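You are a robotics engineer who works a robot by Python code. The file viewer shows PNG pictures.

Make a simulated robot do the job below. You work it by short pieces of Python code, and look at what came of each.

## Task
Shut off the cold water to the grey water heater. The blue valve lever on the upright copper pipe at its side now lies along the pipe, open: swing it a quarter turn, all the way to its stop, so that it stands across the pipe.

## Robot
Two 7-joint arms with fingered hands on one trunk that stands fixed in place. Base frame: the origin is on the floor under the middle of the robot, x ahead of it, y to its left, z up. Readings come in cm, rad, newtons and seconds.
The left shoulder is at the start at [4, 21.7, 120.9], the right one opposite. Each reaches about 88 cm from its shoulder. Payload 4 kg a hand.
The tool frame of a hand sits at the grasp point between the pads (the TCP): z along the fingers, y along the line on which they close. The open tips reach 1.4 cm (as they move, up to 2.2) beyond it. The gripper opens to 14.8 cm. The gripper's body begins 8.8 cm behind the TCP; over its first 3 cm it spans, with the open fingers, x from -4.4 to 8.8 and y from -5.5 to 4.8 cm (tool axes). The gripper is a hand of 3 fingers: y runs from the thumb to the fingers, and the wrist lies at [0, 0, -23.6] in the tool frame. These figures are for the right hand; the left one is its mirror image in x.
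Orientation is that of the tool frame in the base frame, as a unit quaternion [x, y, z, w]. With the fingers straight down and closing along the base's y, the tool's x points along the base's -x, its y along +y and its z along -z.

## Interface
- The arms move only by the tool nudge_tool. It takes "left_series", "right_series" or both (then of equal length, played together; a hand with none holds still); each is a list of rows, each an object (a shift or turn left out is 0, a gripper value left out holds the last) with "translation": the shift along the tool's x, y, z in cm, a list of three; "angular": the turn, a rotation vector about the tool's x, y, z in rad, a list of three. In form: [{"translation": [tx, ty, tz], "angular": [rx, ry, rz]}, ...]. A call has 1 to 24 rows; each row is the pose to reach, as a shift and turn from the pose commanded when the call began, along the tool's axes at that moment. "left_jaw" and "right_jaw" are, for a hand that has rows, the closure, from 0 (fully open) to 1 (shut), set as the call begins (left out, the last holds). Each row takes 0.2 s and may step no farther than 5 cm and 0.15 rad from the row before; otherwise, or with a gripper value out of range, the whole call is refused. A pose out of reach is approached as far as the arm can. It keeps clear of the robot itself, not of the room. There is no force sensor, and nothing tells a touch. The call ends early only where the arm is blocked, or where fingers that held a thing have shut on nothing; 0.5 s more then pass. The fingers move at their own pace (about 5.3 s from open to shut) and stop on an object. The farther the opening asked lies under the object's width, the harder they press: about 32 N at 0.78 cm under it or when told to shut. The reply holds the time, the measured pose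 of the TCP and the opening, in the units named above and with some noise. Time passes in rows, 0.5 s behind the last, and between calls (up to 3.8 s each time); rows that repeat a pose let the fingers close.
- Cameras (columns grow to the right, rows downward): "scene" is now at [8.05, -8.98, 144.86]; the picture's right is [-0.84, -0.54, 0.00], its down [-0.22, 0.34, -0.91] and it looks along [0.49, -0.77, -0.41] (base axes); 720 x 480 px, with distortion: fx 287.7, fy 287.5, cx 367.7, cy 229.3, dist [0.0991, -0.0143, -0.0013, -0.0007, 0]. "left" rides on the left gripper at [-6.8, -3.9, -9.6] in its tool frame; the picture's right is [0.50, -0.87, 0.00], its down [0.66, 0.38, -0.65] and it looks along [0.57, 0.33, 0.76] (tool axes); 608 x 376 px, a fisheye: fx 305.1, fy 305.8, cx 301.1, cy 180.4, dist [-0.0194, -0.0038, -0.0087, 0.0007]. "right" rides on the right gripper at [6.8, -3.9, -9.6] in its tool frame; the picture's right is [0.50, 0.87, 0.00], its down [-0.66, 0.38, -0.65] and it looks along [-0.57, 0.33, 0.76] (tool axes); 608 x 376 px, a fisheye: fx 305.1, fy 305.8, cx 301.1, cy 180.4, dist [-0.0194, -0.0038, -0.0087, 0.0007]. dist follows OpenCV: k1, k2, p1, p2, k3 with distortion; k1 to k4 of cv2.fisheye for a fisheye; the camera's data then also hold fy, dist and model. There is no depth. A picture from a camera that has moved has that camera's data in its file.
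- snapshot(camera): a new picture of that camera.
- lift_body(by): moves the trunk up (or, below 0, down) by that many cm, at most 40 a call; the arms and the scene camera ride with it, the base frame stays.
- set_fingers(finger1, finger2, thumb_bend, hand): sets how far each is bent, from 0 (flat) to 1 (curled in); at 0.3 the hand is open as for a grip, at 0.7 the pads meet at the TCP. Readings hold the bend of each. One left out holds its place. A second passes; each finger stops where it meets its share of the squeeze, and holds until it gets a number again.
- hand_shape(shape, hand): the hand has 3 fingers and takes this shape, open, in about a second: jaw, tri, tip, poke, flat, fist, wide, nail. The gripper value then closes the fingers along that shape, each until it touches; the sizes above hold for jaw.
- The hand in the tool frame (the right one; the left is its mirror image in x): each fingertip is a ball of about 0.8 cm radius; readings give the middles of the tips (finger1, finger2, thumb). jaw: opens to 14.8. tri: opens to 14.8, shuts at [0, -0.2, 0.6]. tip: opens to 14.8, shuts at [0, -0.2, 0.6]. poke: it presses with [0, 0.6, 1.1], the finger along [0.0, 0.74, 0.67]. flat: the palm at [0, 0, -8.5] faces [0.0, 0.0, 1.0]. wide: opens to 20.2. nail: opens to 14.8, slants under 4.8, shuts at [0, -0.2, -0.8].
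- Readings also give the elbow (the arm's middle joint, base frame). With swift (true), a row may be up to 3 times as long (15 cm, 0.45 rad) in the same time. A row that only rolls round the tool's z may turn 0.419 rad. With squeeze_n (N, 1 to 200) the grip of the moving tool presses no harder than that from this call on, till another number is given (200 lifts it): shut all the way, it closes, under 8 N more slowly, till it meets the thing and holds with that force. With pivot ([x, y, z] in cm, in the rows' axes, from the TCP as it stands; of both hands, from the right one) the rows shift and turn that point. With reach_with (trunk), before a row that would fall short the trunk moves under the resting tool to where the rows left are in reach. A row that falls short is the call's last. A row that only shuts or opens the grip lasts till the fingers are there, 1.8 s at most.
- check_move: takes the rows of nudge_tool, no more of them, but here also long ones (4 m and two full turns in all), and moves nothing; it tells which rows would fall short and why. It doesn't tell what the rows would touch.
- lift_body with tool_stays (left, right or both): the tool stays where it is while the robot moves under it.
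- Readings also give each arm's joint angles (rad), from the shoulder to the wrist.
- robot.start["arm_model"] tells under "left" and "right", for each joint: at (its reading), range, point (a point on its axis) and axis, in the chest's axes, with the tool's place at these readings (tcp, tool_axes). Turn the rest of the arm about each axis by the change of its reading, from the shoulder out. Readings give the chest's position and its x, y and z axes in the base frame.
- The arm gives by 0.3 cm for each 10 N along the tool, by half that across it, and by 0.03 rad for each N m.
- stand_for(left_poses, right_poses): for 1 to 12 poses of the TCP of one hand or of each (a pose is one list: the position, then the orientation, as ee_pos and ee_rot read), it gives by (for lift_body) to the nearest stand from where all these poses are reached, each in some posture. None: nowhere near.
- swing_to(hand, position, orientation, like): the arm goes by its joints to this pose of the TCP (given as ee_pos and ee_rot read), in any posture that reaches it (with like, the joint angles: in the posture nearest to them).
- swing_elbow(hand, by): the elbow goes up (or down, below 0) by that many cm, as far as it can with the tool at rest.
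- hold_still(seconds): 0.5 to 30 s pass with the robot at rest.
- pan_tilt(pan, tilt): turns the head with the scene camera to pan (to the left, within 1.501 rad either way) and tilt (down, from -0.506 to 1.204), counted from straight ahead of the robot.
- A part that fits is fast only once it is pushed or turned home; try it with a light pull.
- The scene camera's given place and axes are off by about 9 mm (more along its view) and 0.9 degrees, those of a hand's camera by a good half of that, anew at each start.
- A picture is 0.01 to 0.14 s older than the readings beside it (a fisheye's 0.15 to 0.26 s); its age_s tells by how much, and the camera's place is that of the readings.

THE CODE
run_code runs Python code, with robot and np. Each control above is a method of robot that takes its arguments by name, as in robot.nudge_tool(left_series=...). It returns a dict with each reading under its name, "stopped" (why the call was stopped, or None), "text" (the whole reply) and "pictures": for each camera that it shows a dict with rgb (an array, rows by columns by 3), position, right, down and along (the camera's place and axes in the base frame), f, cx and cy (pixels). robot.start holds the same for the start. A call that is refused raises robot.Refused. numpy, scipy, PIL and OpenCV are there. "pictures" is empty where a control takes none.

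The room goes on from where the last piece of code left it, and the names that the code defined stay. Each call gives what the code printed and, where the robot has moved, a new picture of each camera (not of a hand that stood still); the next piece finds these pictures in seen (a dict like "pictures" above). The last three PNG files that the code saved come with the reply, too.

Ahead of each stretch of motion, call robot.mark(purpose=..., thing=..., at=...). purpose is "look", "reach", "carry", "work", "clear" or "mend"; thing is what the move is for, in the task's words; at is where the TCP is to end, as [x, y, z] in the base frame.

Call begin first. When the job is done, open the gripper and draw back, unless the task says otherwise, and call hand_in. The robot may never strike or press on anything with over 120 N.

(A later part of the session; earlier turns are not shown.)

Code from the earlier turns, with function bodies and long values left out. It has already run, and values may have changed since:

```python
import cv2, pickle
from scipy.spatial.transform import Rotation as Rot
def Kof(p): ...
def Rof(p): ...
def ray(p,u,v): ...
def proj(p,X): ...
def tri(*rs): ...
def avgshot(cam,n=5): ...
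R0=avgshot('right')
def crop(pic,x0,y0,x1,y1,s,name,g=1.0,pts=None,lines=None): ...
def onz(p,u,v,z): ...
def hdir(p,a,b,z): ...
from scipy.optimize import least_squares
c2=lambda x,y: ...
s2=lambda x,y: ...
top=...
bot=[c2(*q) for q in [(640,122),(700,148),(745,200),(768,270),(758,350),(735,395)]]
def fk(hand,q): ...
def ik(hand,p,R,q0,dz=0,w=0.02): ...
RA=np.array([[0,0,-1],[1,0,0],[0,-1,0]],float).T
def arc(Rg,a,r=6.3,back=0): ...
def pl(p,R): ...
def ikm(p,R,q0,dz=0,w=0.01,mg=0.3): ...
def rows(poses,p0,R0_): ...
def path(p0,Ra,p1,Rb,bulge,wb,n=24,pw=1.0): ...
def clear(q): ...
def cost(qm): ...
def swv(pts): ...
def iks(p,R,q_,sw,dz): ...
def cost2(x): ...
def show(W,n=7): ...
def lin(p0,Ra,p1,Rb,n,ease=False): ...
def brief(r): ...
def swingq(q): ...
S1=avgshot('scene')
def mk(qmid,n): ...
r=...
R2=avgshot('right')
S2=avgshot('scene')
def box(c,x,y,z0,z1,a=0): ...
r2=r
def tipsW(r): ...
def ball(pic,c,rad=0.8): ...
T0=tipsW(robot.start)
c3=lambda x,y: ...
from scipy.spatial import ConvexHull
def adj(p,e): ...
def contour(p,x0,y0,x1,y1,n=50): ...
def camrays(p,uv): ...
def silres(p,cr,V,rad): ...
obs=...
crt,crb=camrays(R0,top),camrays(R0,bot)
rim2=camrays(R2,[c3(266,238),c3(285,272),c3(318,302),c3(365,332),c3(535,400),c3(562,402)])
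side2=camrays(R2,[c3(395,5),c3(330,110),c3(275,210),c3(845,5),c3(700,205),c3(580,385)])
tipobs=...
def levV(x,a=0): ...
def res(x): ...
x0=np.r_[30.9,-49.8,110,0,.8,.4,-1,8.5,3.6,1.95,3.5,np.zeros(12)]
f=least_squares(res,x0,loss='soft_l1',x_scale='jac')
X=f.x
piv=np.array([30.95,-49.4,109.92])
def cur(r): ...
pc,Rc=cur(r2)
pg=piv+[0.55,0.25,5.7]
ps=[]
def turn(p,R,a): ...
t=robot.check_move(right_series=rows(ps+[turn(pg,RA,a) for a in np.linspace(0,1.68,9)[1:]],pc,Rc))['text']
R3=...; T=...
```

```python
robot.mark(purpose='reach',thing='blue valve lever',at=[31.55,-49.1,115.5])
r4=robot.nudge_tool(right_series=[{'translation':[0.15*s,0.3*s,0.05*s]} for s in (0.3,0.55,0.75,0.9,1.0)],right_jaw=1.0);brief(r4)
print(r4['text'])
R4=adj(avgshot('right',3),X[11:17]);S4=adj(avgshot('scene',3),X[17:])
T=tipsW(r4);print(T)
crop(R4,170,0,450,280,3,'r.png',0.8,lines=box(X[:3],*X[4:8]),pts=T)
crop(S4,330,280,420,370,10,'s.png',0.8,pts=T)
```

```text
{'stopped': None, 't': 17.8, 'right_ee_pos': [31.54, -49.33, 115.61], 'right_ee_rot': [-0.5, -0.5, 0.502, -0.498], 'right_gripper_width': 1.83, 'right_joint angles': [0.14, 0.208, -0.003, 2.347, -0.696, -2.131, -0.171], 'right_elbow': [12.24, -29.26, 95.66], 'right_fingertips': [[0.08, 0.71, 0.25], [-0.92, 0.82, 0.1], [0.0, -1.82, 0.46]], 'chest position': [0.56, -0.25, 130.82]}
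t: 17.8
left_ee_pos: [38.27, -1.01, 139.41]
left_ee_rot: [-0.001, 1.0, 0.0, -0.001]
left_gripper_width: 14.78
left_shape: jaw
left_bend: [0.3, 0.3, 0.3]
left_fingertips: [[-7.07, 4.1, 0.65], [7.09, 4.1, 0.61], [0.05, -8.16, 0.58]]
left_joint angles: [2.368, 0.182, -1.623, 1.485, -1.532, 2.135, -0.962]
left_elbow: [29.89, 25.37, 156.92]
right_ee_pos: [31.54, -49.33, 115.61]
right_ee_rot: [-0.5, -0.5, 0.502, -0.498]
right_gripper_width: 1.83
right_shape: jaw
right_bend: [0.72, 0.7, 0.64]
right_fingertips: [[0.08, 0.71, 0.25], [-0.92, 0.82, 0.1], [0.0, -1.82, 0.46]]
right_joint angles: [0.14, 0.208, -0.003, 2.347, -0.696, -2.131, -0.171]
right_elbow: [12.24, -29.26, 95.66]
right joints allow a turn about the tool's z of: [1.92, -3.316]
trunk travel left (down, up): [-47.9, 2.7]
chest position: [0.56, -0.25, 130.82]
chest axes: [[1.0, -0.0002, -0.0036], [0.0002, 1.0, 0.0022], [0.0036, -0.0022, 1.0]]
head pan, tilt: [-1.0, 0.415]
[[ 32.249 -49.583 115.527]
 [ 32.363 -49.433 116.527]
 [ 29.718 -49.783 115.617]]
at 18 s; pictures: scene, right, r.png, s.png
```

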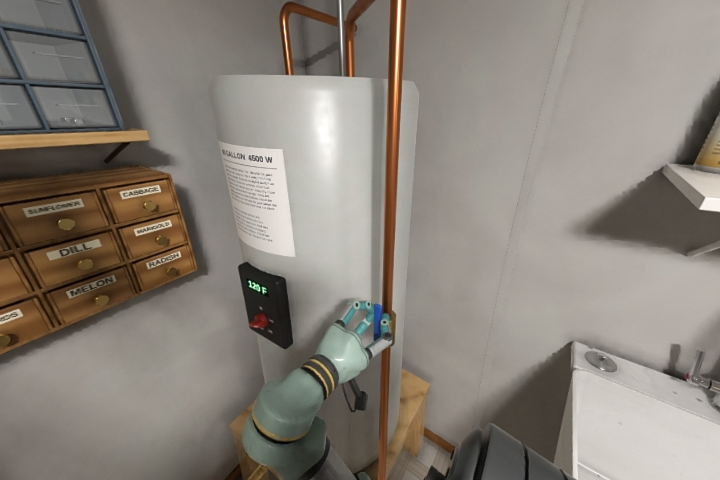

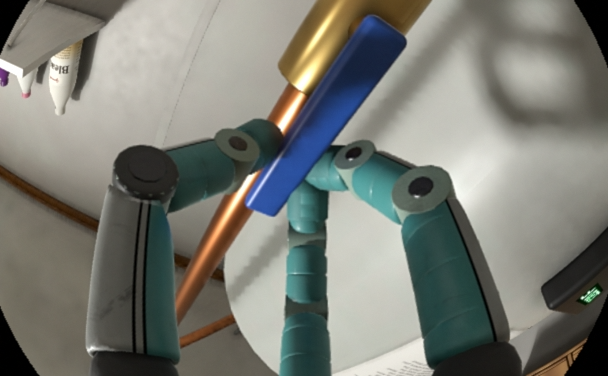

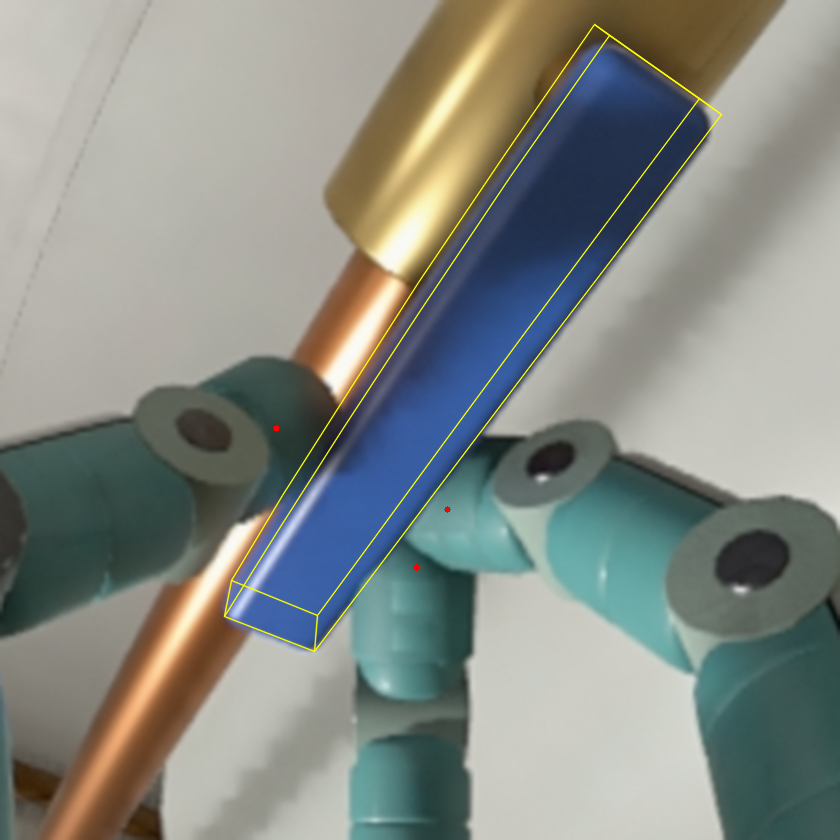

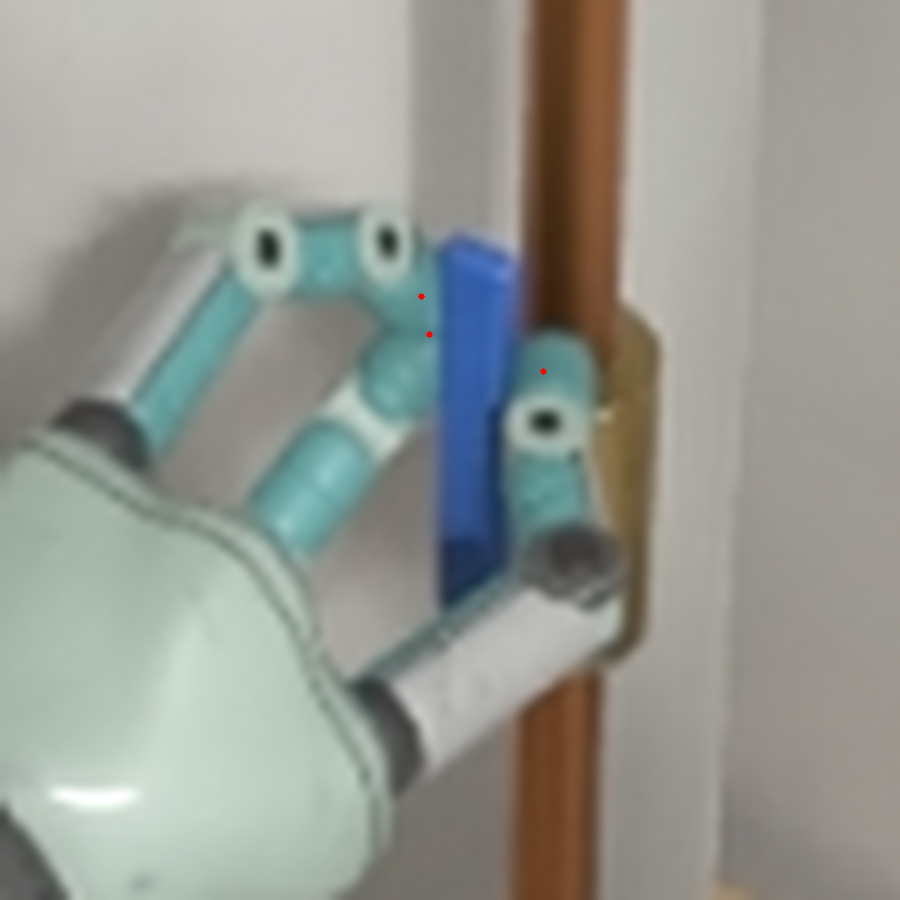

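```python
pc,Rc=cur(r4)
piv=np.array([30.97,-49.4,109.97])
pv=RA.T@(piv-np.array([31.54,-49.3,115.58]));print(pv)
pe,Re=turn(pc,RA,np.pi/2)
robot.mark(purpose='work',thing='blue valve lever',at=[float(x) for x in pe])
r5=robot.nudge_tool(right_series=[{'angular':[0,0,a]} for a in (0.04,0.09,0.15,0.2)],pivot=[float(x) for x in pv]);brief(r5)
ang=0.2
def look(r,ang):
    p,R=cur(r);print('expected',turn(np.array([31.54,-49.3,115.58]),RA,ang)[0],'is',p,'roll',Rot.from_matrix(RA.T@R).as_rotvec())
    Rr=adj(avgshot('right',3),X[11:17]);Ss=adj(avgshot('scene',3),X[17:])
    T=tipsW(r);print(T)
    crop(Rr,150,0,470,280,3,'r.png',0.8,lines=box(X[:3],*X[4:8],a=ang))
    crop(Ss,340,285,430,375,10,'s.png',0.8,lines=box(X[:3],*X[4:8],a=ang))
    return Rr,Ss
R5,S5=look(r5,ang)
```

```text
[ 5.61 -0.57  0.1 ]
{'stopped': None, 't': 19.2, 'right_ee_pos': [31.29, -49.1, 115.54], 'right_ee_rot': [0.541, 0.455, -0.448, 0.547], 'right_gripper_width': 1.72, 'right_joint angles': [0.117, 0.178, 0.024, 2.382, -0.728, -2.063, -0.033], 'right_elbow': [11.34, -28.36, 95.8], 'right_fingertips': [[0.27, 1.04, 0.51], [-0.72, 1.26, 0.17], [0.02, -1.52, 0.35]], 'chest position': [0.79, -0.14, 130.85]}
expected [ 30.414 -49.3   115.581] is [ 31.29 -49.1  115.54] roll [-0.013  0.001  0.185]
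[[ 32.369 -49.596 115.466]
 [ 32.398 -49.255 116.48 ]
 [ 29.804 -49.469 115.24 ]]
at 19 s; pictures: scene, right, r.png, s.png
```

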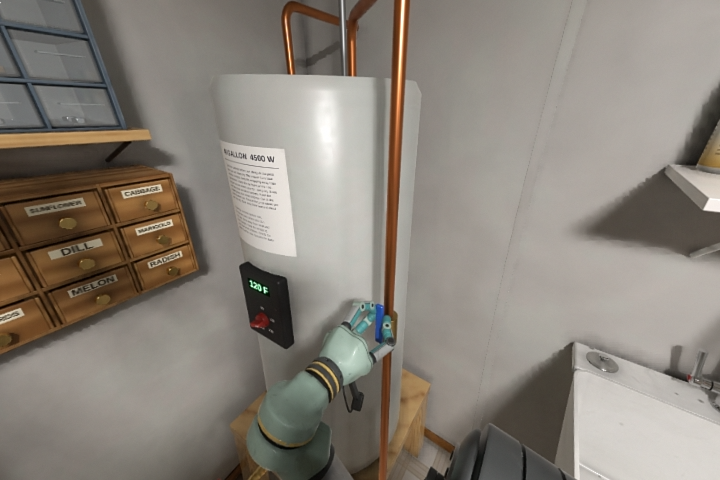

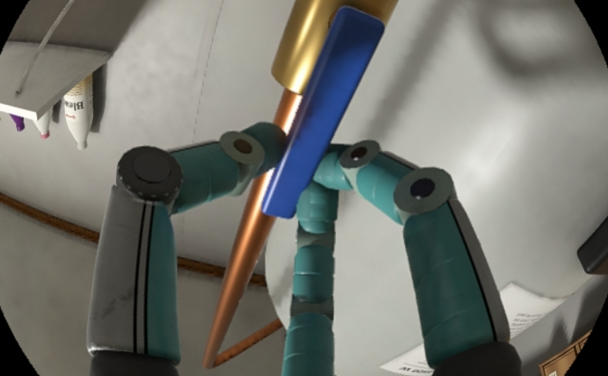

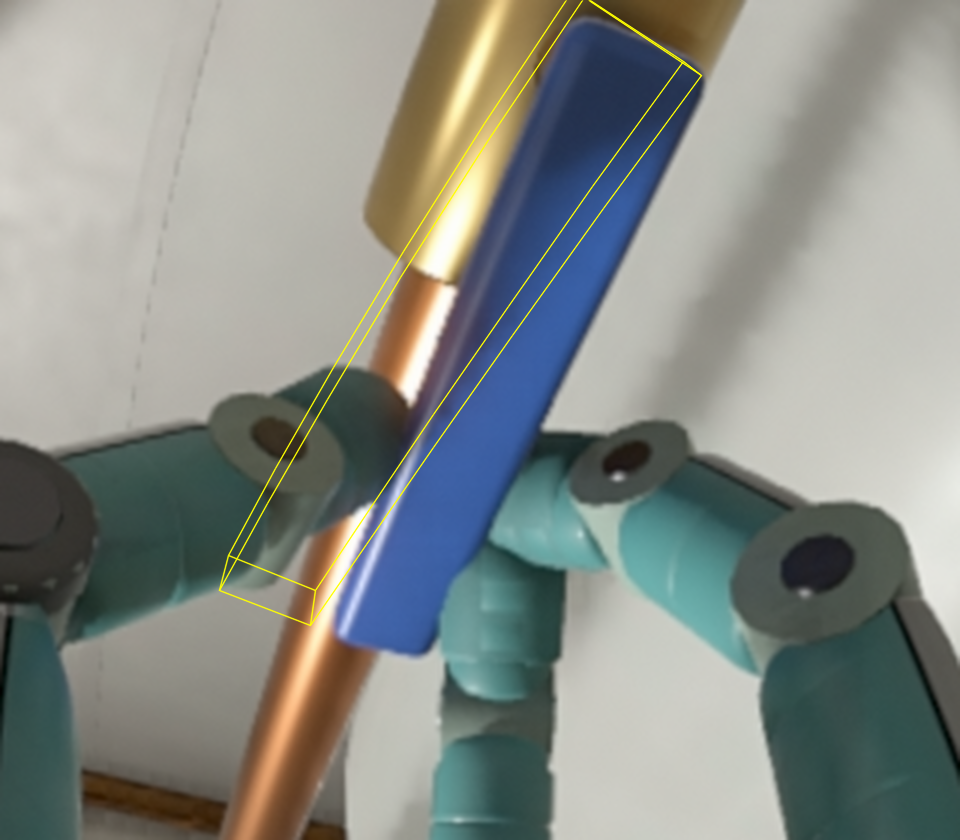

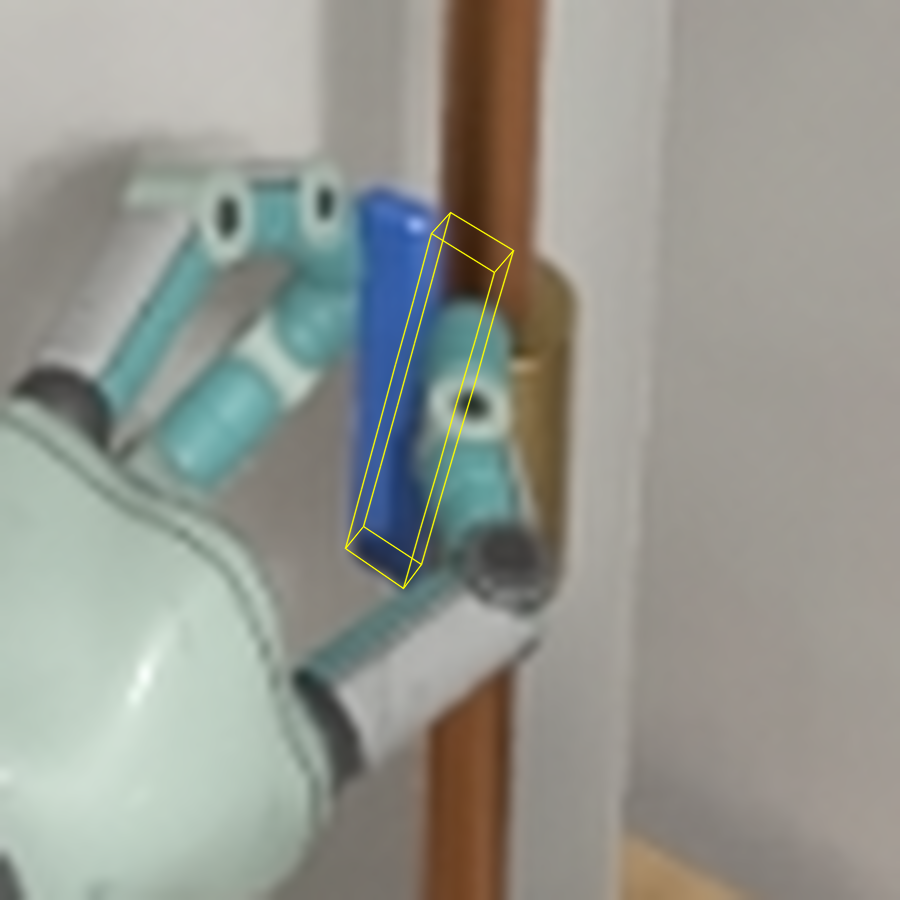

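```python
pe,Re=turn(np.array([31.54,-49.3,115.58]),RA,-np.pi/2)
robot.mark(purpose='work',thing='blue valve lever',at=[float(x) for x in pe])
r6=robot.nudge_tool(right_series=[{'angular':[0,0,-a]} for a in (0.08,0.18,0.27,0.34,0.4)],pivot=[float(x) for x in pv]);brief(r6)
ang=-0.2
R6,S6=look(r6,ang)
```

```text
{'stopped': None, 't': 20.7, 'right_ee_pos': [32.42, -49.29, 115.41], 'right_ee_rot': [-0.451, -0.545, 0.551, -0.444], 'right_gripper_width': 1.8, 'right_joint angles': [0.161, 0.229, -0.03, 2.306, -0.665, -2.18, -0.314], 'right_elbow': [12.43, -29.54, 96.07], 'right_fingertips': [[0.0, 0.66, 0.39], [-1.0, 0.77, 0.05], [-0.03, -1.78, 0.51]], 'chest position': [0.27, -0.14, 130.87]}
expected [ 32.643 -49.3   115.355] is [ 32.42 -49.29 115.41] roll [ 0.013  0.001 -0.201]
[[ 33.062 -49.688 115.278]
 [ 33.374 -49.352 116.236]
 [ 30.675 -49.777 115.795]]
at 21 s; pictures: scene, right, r.png, s.png
```

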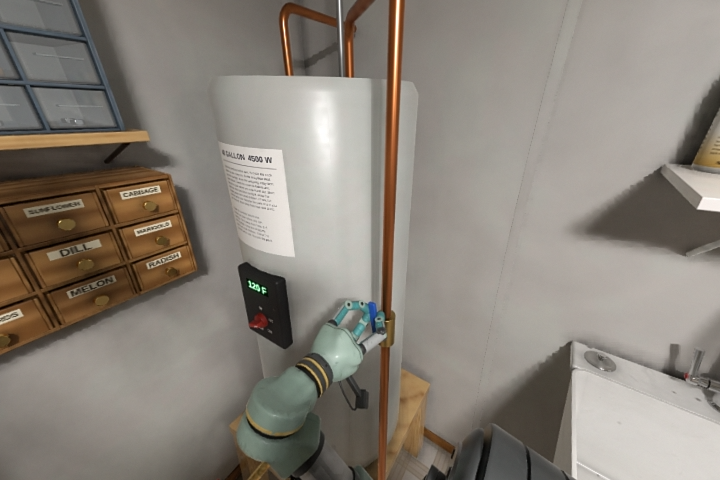

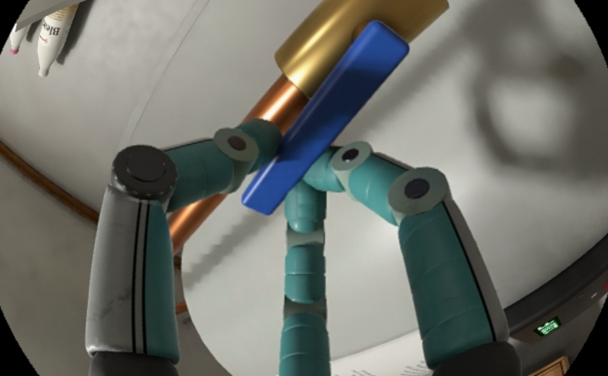

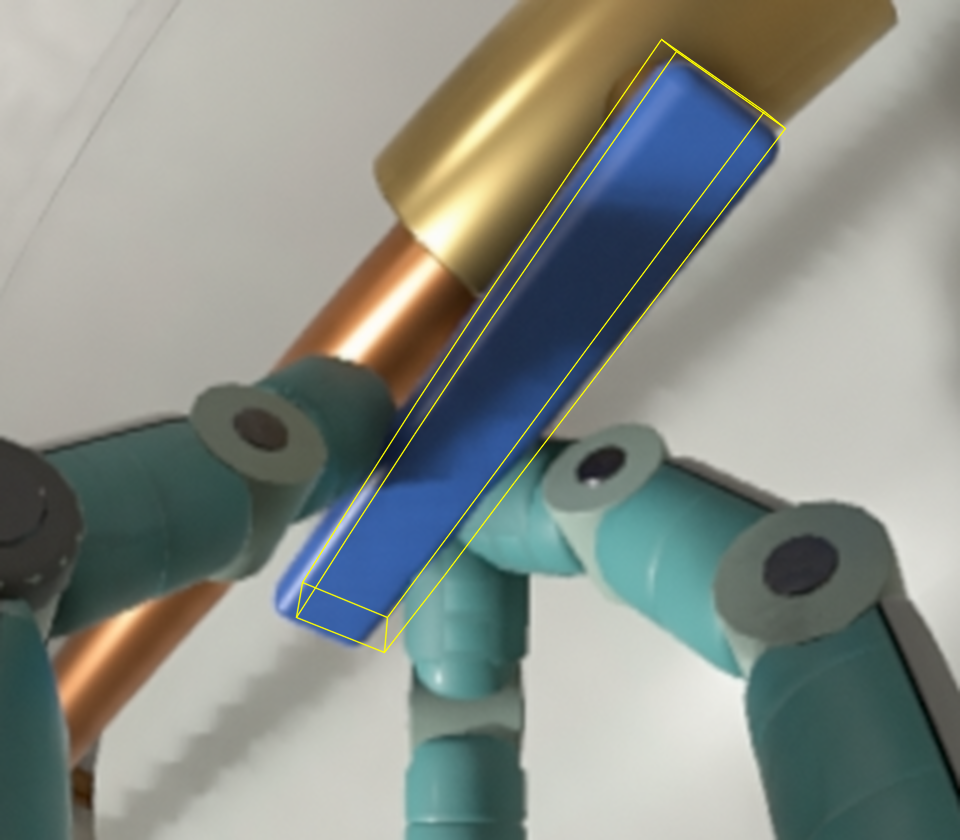

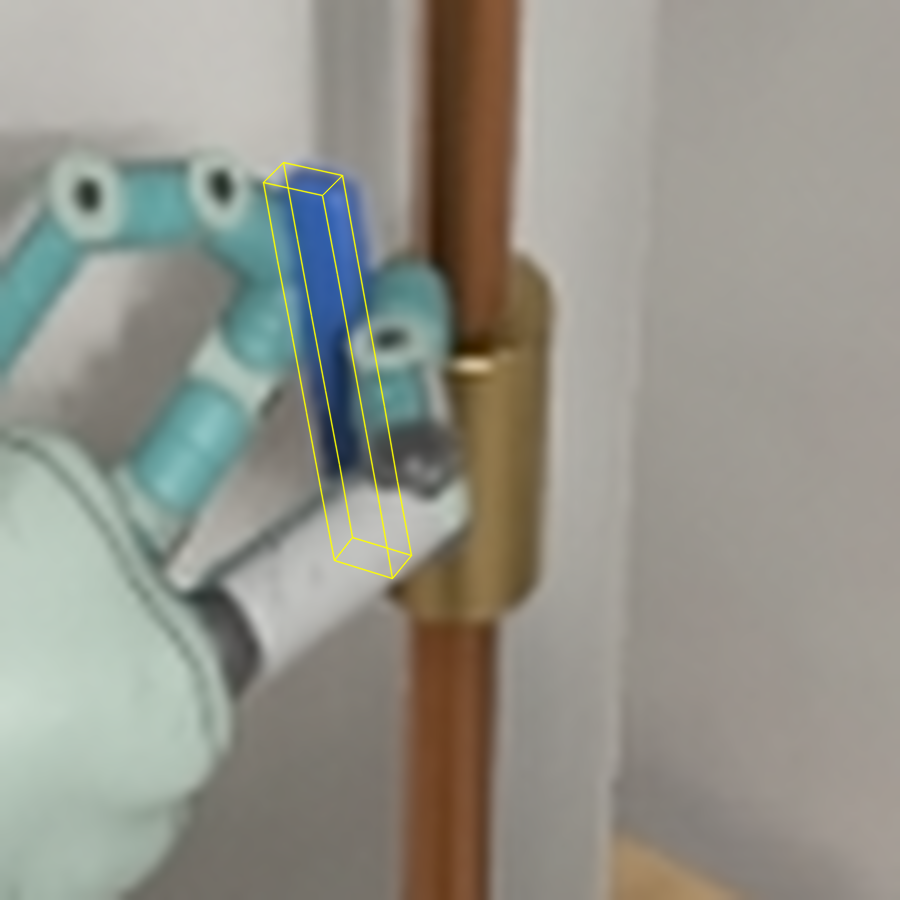

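```python
pc,Rc=cur(r6)
t=robot.check_move(right_series=rows([turn(pc,Rc,-a) for a in np.linspace(0,1.55,11)[1:]],pc,Rc))['text'];print(t)
if t.startswith('every row'):
    u=np.linspace(0,1,17)[1:];u=0.45*u+0.55*(3*u**2-2*u**3)
    r7=robot.nudge_tool(right_series=[{'angular':[0,0,float(-1.46*a)]} for a in u],pivot=[float(x) for x in pv]);brief(r7)
    ang=-1.66
    R7,S7=look(r7,ang)
    crop(R7,150,0,470,280,3,'r.png',0.8,lines=box(X[:3],*X[4:8],a=-np.pi/2))
    crop(S7,325,285,415,375,10,'s.png',0.8,lines=box(X[:3],*X[4:8],a=-np.pi/2))
```

```text
every row is in reach
right fingertips at the last pose, as now bent (base frame): [[36.6, -49.5, 107.9], [37.6, -49.2, 107.7], [37.1, -49.5, 110.3]]
{'stopped': None, 't': 24.4, 'right_ee_pos': [36.47, -49.86, 109.15], 'right_ee_rot': [-0.027, 0.707, -0.706, -0.034], 'right_gripper_width': 1.7, 'right_joint angles': [0.164, 0.382, -0.206, 2.058, -0.34, -2.496, -1.239], 'right_elbow': [12.38, -34.84, 97.98], 'right_fingertips': [[0.03, 0.18, 0.32], [-0.9, 0.27, 0.05], [-0.03, -1.78, 0.51]], 'chest position': [0.5, -0.54, 130.82]}
expected [ 36.507 -49.3   108.902] is [ 36.47 -49.86 109.15] roll [ 0.007  0.009 -1.657]
[[ 36.421 -50.179 108.973]
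 [ 37.343 -49.918 108.803]
 [ 36.648 -50.374 110.92 ]]
at 24 s; pictures: scene, right, r.png, s.png
```

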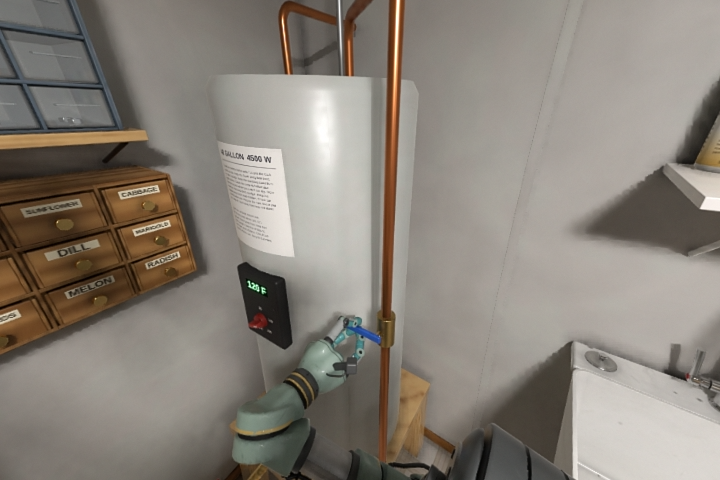

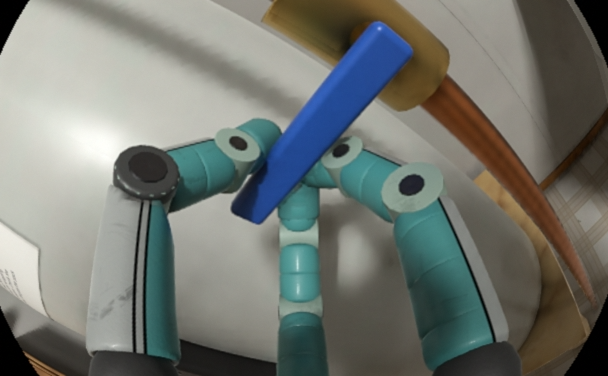

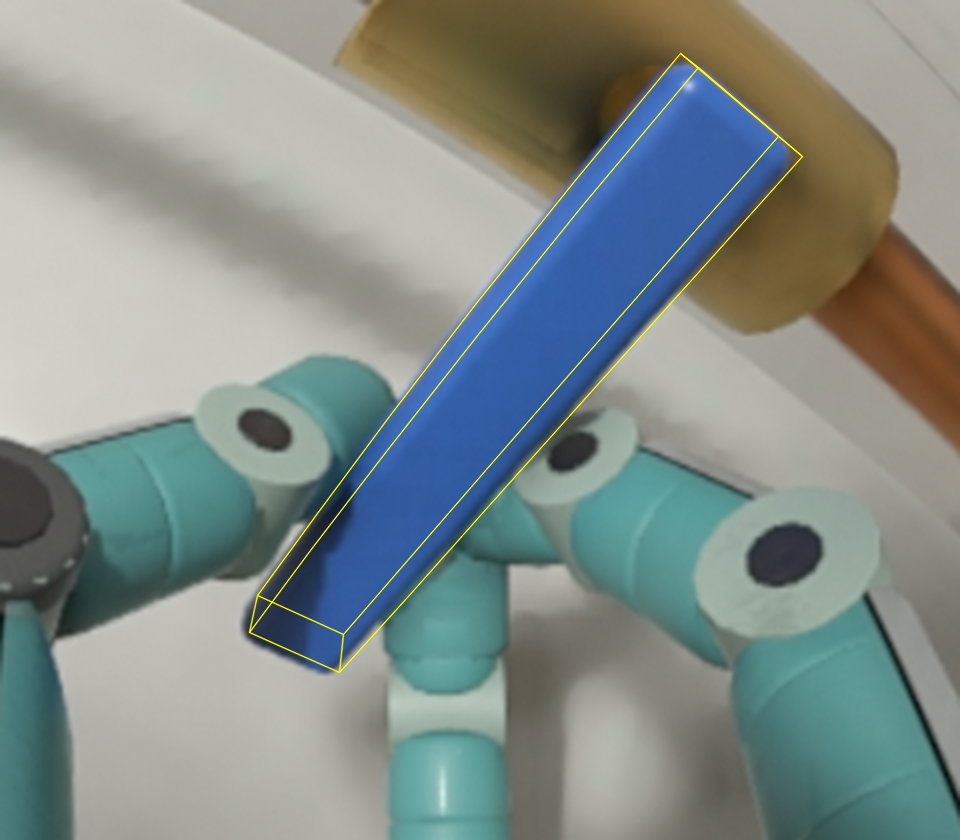

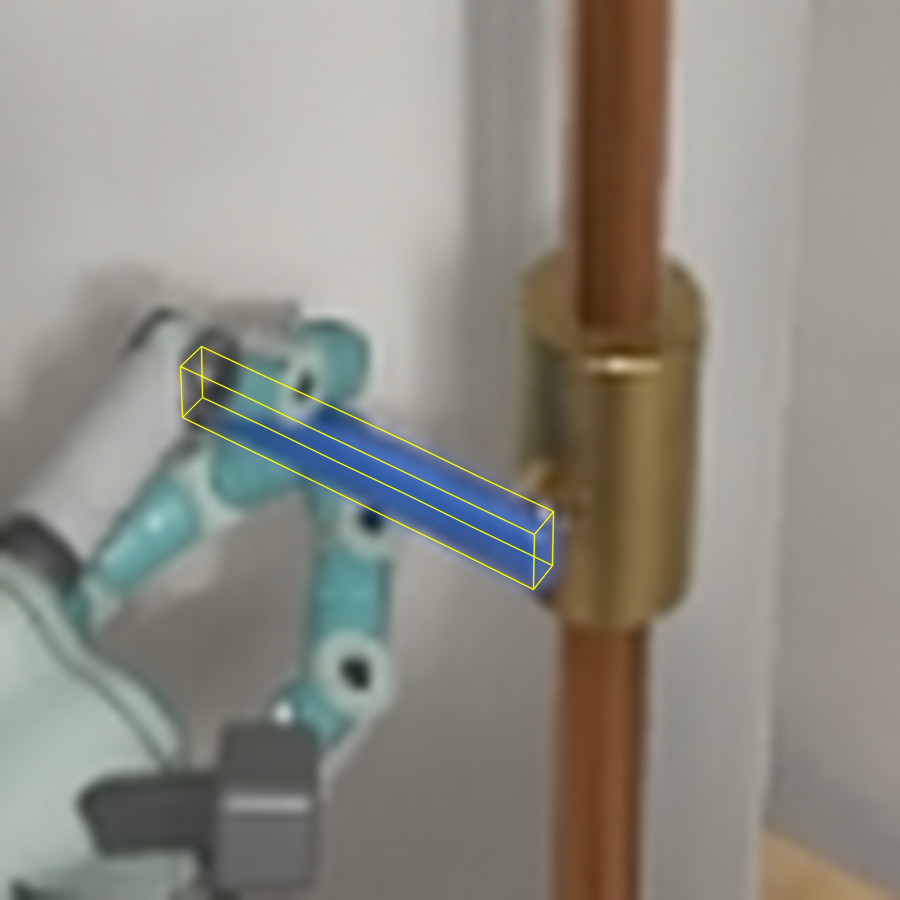

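```python
def angle(Rr,a0):
    cr=camrays(Rr,contour(Rr,150,0,470,280,80))
    def g(y):
        x=X.copy();x[:3]+=y[1:4]
        return np.r_[silres(Rr,cr,levV(x,y[0]),.18),y[1:4]/0.2]
    f=least_squares(g,[a0,0,0,0],loss='soft_l1');return round(np.degrees(f.x[0]),1),f.x[1:],round(np.std(f.fun),2)
print('open',angle(R3,0),'now',angle(R7,-1.57))
robot.mark(purpose='work',thing='blue valve lever',at=[36.4,-49.8,108.9])
r8=robot.nudge_tool(right_series=[{'angular':[0,0,-a]} for a in (0.035,0.07)],pivot=[float(x) for x in pv]);brief(r8)
ang=-1.73
R8,S8=look(r8,ang)
print('pressed',angle(R8,-1.57))
crop(R8,150,0,470,280,3,'r.png',0.8,lines=box(X[:3],*X[4:8],a=-np.pi/2))
crop(S8,325,285,415,375,10,'s.png',0.8,lines=box(X[:3],*X[4:8],a=-np.pi/2))
```

```text
open (np.float64(0.2), array([ 0.185, -0.057,  0.086]), np.float64(4.82)) now (np.float64(-90.5), array([-0.037,  0.217,  0.129]), np.float64(6.14))
{'stopped': None, 't': 25.3, 'right_ee_pos': [36.45, -50.05, 109.04], 'right_ee_rot': [0.049, -0.705, 0.706, 0.054], 'right_gripper_width': 1.7, 'right_joint angles': [0.159, 0.391, -0.213, 2.061, -0.325, -2.51, -1.283], 'right_elbow': [12.27, -34.67, 98.06], 'right_fingertips': [[-0.06, 0.24, 0.23], [-0.98, 0.26, -0.03], [-0.03, -1.78, 0.51]], 'chest position': [0.52, -0.5, 130.83]}
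expected [ 36.419 -49.3   108.518] is [ 36.45 -50.05 109.04] roll [ 0.007  0.005 -1.717]
[[ 36.473 -50.281 108.794]
 [ 37.382 -50.027 108.64 ]
 [ 36.735 -50.559 110.798]]
pressed (np.float64(-92.0), array([-0.016,  0.234,  0.118]), np.float64(12.53))
at 25 s; pictures: scene, right, r.png, s.png
```

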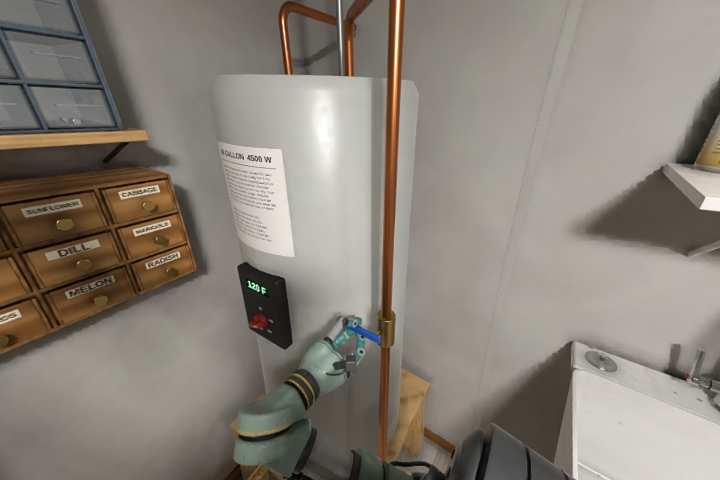

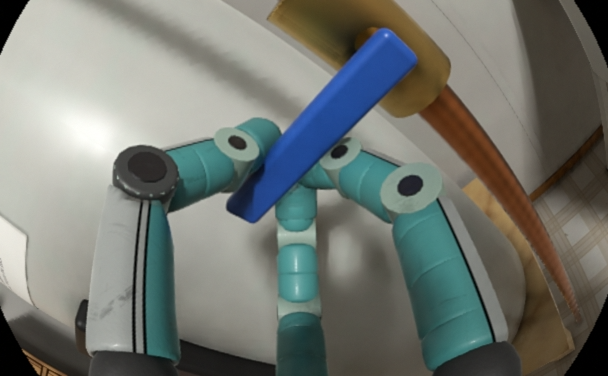

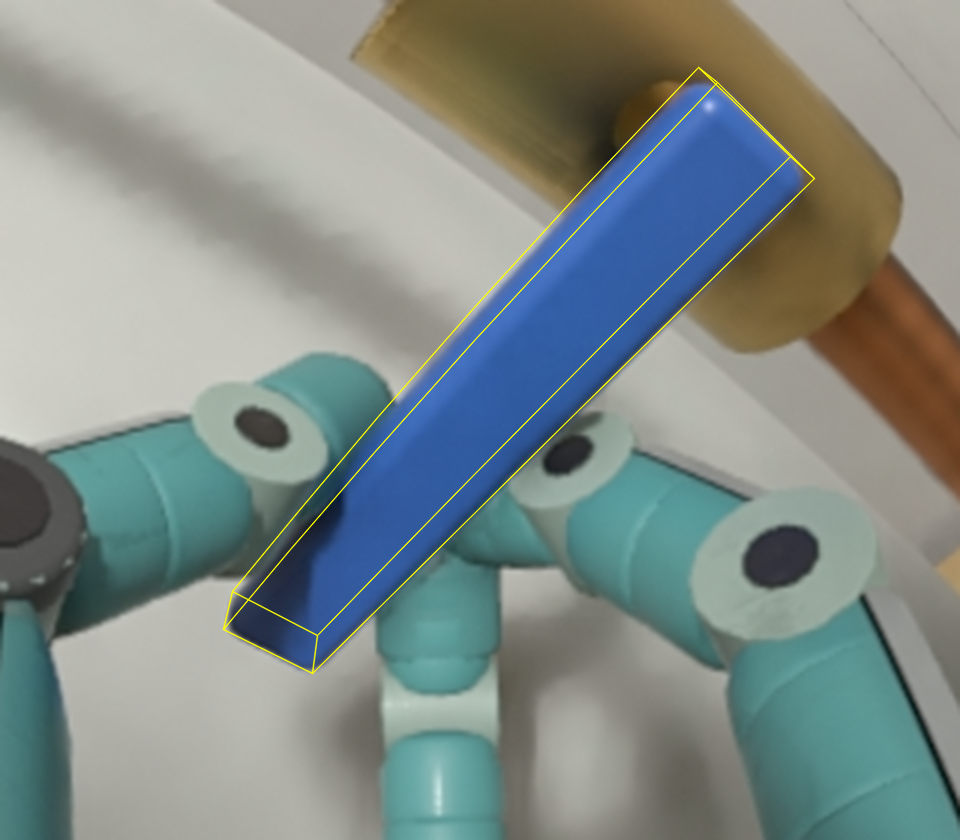

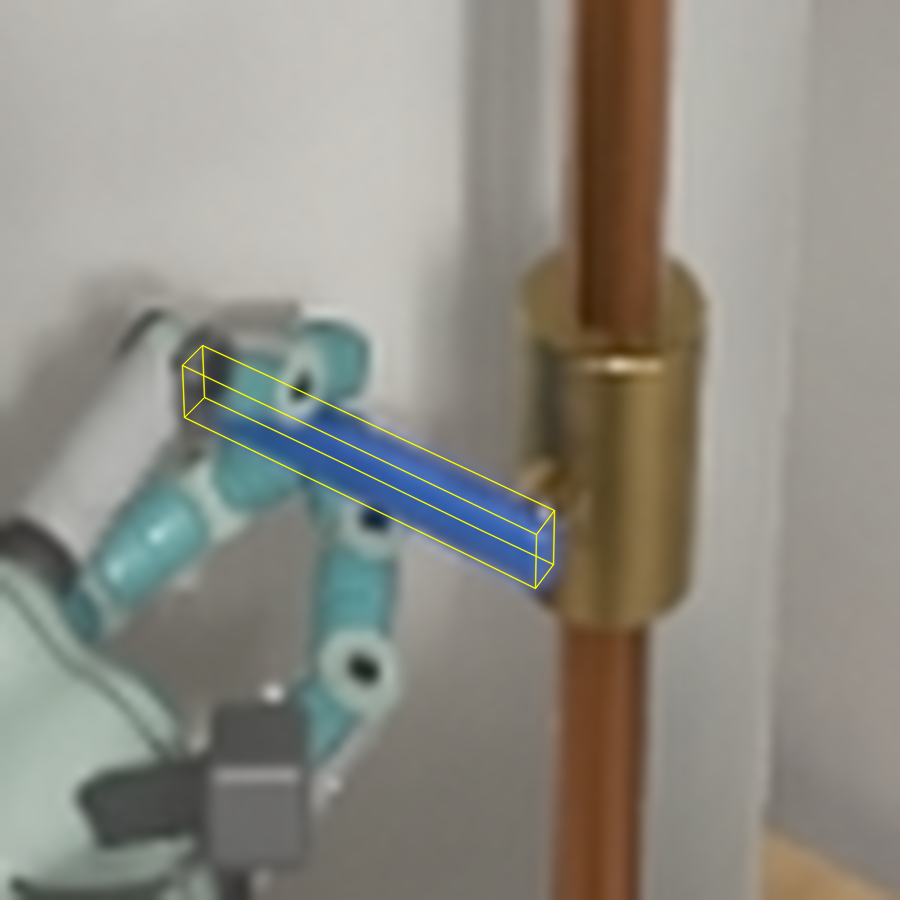

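```python
back=[{'translation':[0,-0.5*min(1,i/2),-d]} for i,d in enumerate((0.4,1.4,3.0,5.0,7.0,8.8,10.0),1)]
t=robot.check_move(right_series=back)['text'];print(t)
robot.mark(purpose='clear',thing='blue valve lever',at=[36.5,-39.5,109.0])
r9=robot.nudge_tool(right_series=[{'translation':[0,0,0]}],right_jaw=0.58);brief(r9)
if t.startswith('every row') and r9['right_gripper_width']>5:
    r10=robot.nudge_tool(right_series=back);brief(r10)
    R10=adj(avgshot('right',3),X[11:17]);S10=adj(avgshot('scene',3),X[17:])
    print(angle(R10,-1.57))
    crop(R10,200,0,420,180,4,'r.png',0.8,lines=box(X[:3],*X[4:8],a=-np.pi/2))
    crop(S10,325,285,415,375,10,'s.png',0.8,lines=box(X[:3],*X[4:8],a=-np.pi/2))
```

```text
every row is in reach
right fingertips at the last pose, as now bent (base frame): [[36.7, -39.3, 108.7], [37.6, -39.1, 108.6], [36.9, -39.6, 110.7]]
{'stopped': None, 't': 27.0, 'right_ee_pos': [36.42, -48.92, 108.5], 'right_ee_rot': [0.055, -0.704, 0.706, 0.056], 'right_gripper_width': 6.21, 'right_joint angles': [0.152, 0.38, -0.227, 2.053, -0.332, -2.512, -1.276], 'right_elbow': [12.09, -34.74, 97.62], 'right_fingertips': [[3.35, 2.02, 0.57], [-3.43, 1.95, 0.56], [0.0, -3.95, 0.51]], 'chest position': [0.59, -0.12, 130.87]}
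{'stopped': None, 't': 29.5, 'right_ee_pos': [36.51, -39.34, 109.1], 'right_ee_rot': [0.055, -0.704, 0.706, 0.056], 'right_gripper_width': 6.21, 'right_joint angles': [0.188, 0.124, -0.328, 2.046, -0.648, -2.473, -1.41], 'right_elbow': [13.7, -24.98, 95.73], 'right_fingertips': [[3.35, 2.02, 0.57], [-3.43, 1.95, 0.56], [0.0, -3.95, 0.51]], 'chest position': [0.39, -0.07, 130.93]}
(np.float64(-89.6), array([ 0.029,  0.003, -0.009]), np.float64(1.08))
at 30 s; pictures: scene, right, r.png, s.png
```

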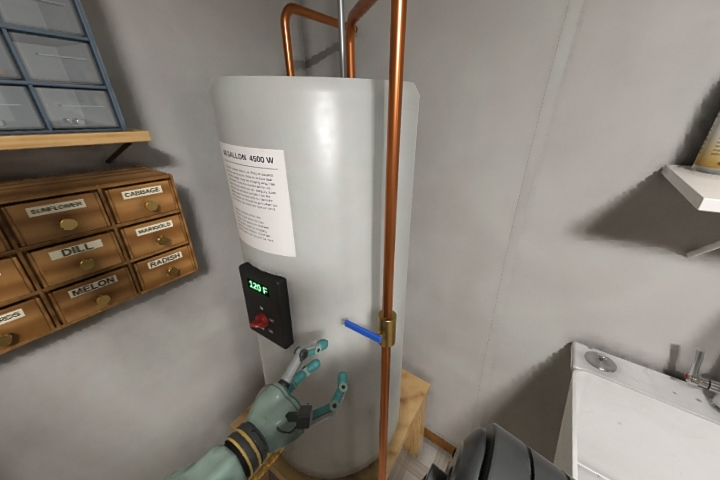

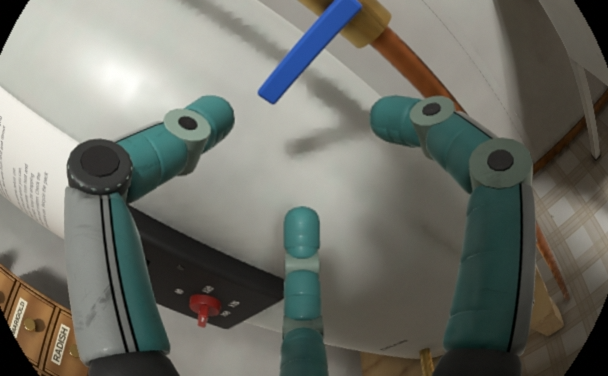

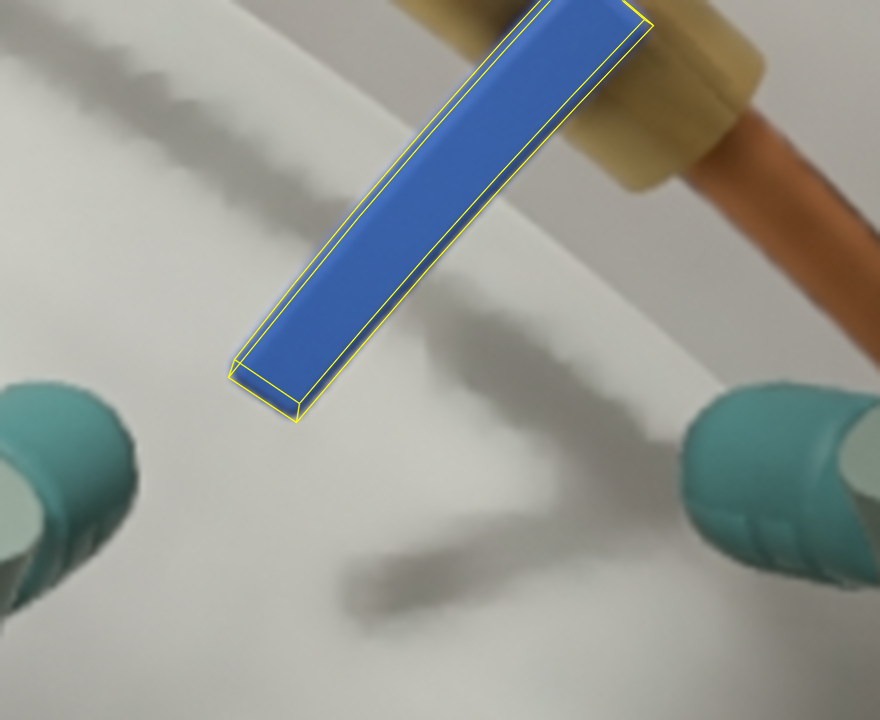

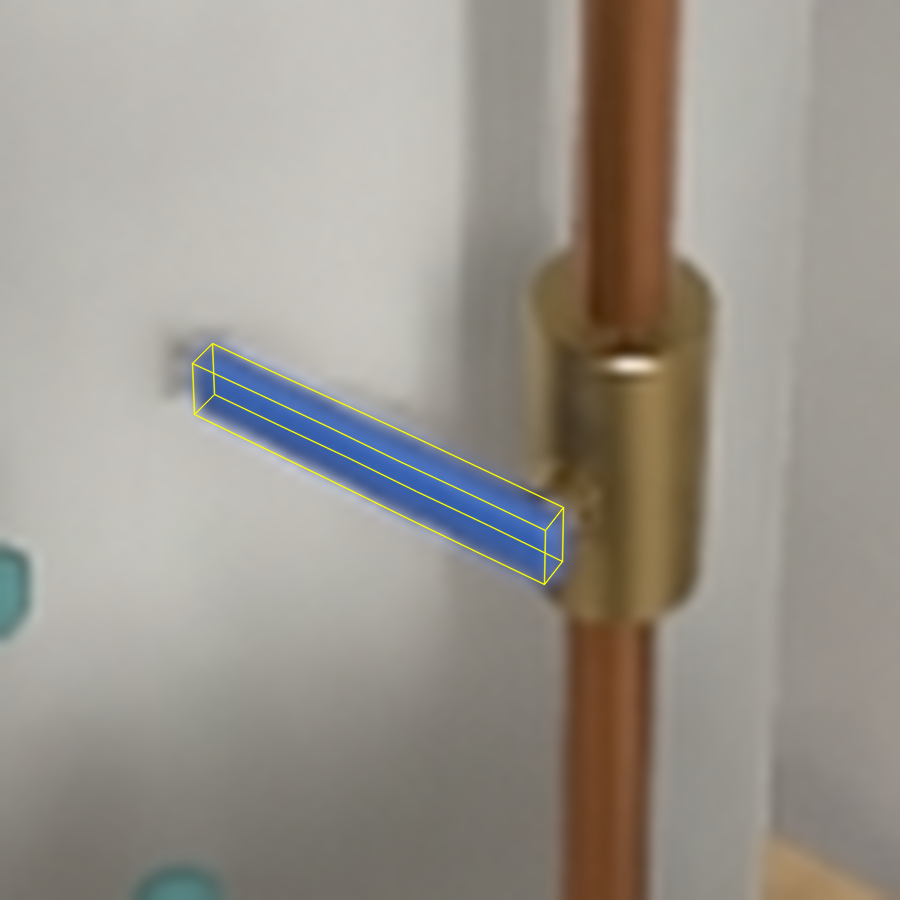

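Request:
hand_in()

```text
Handed in.
```

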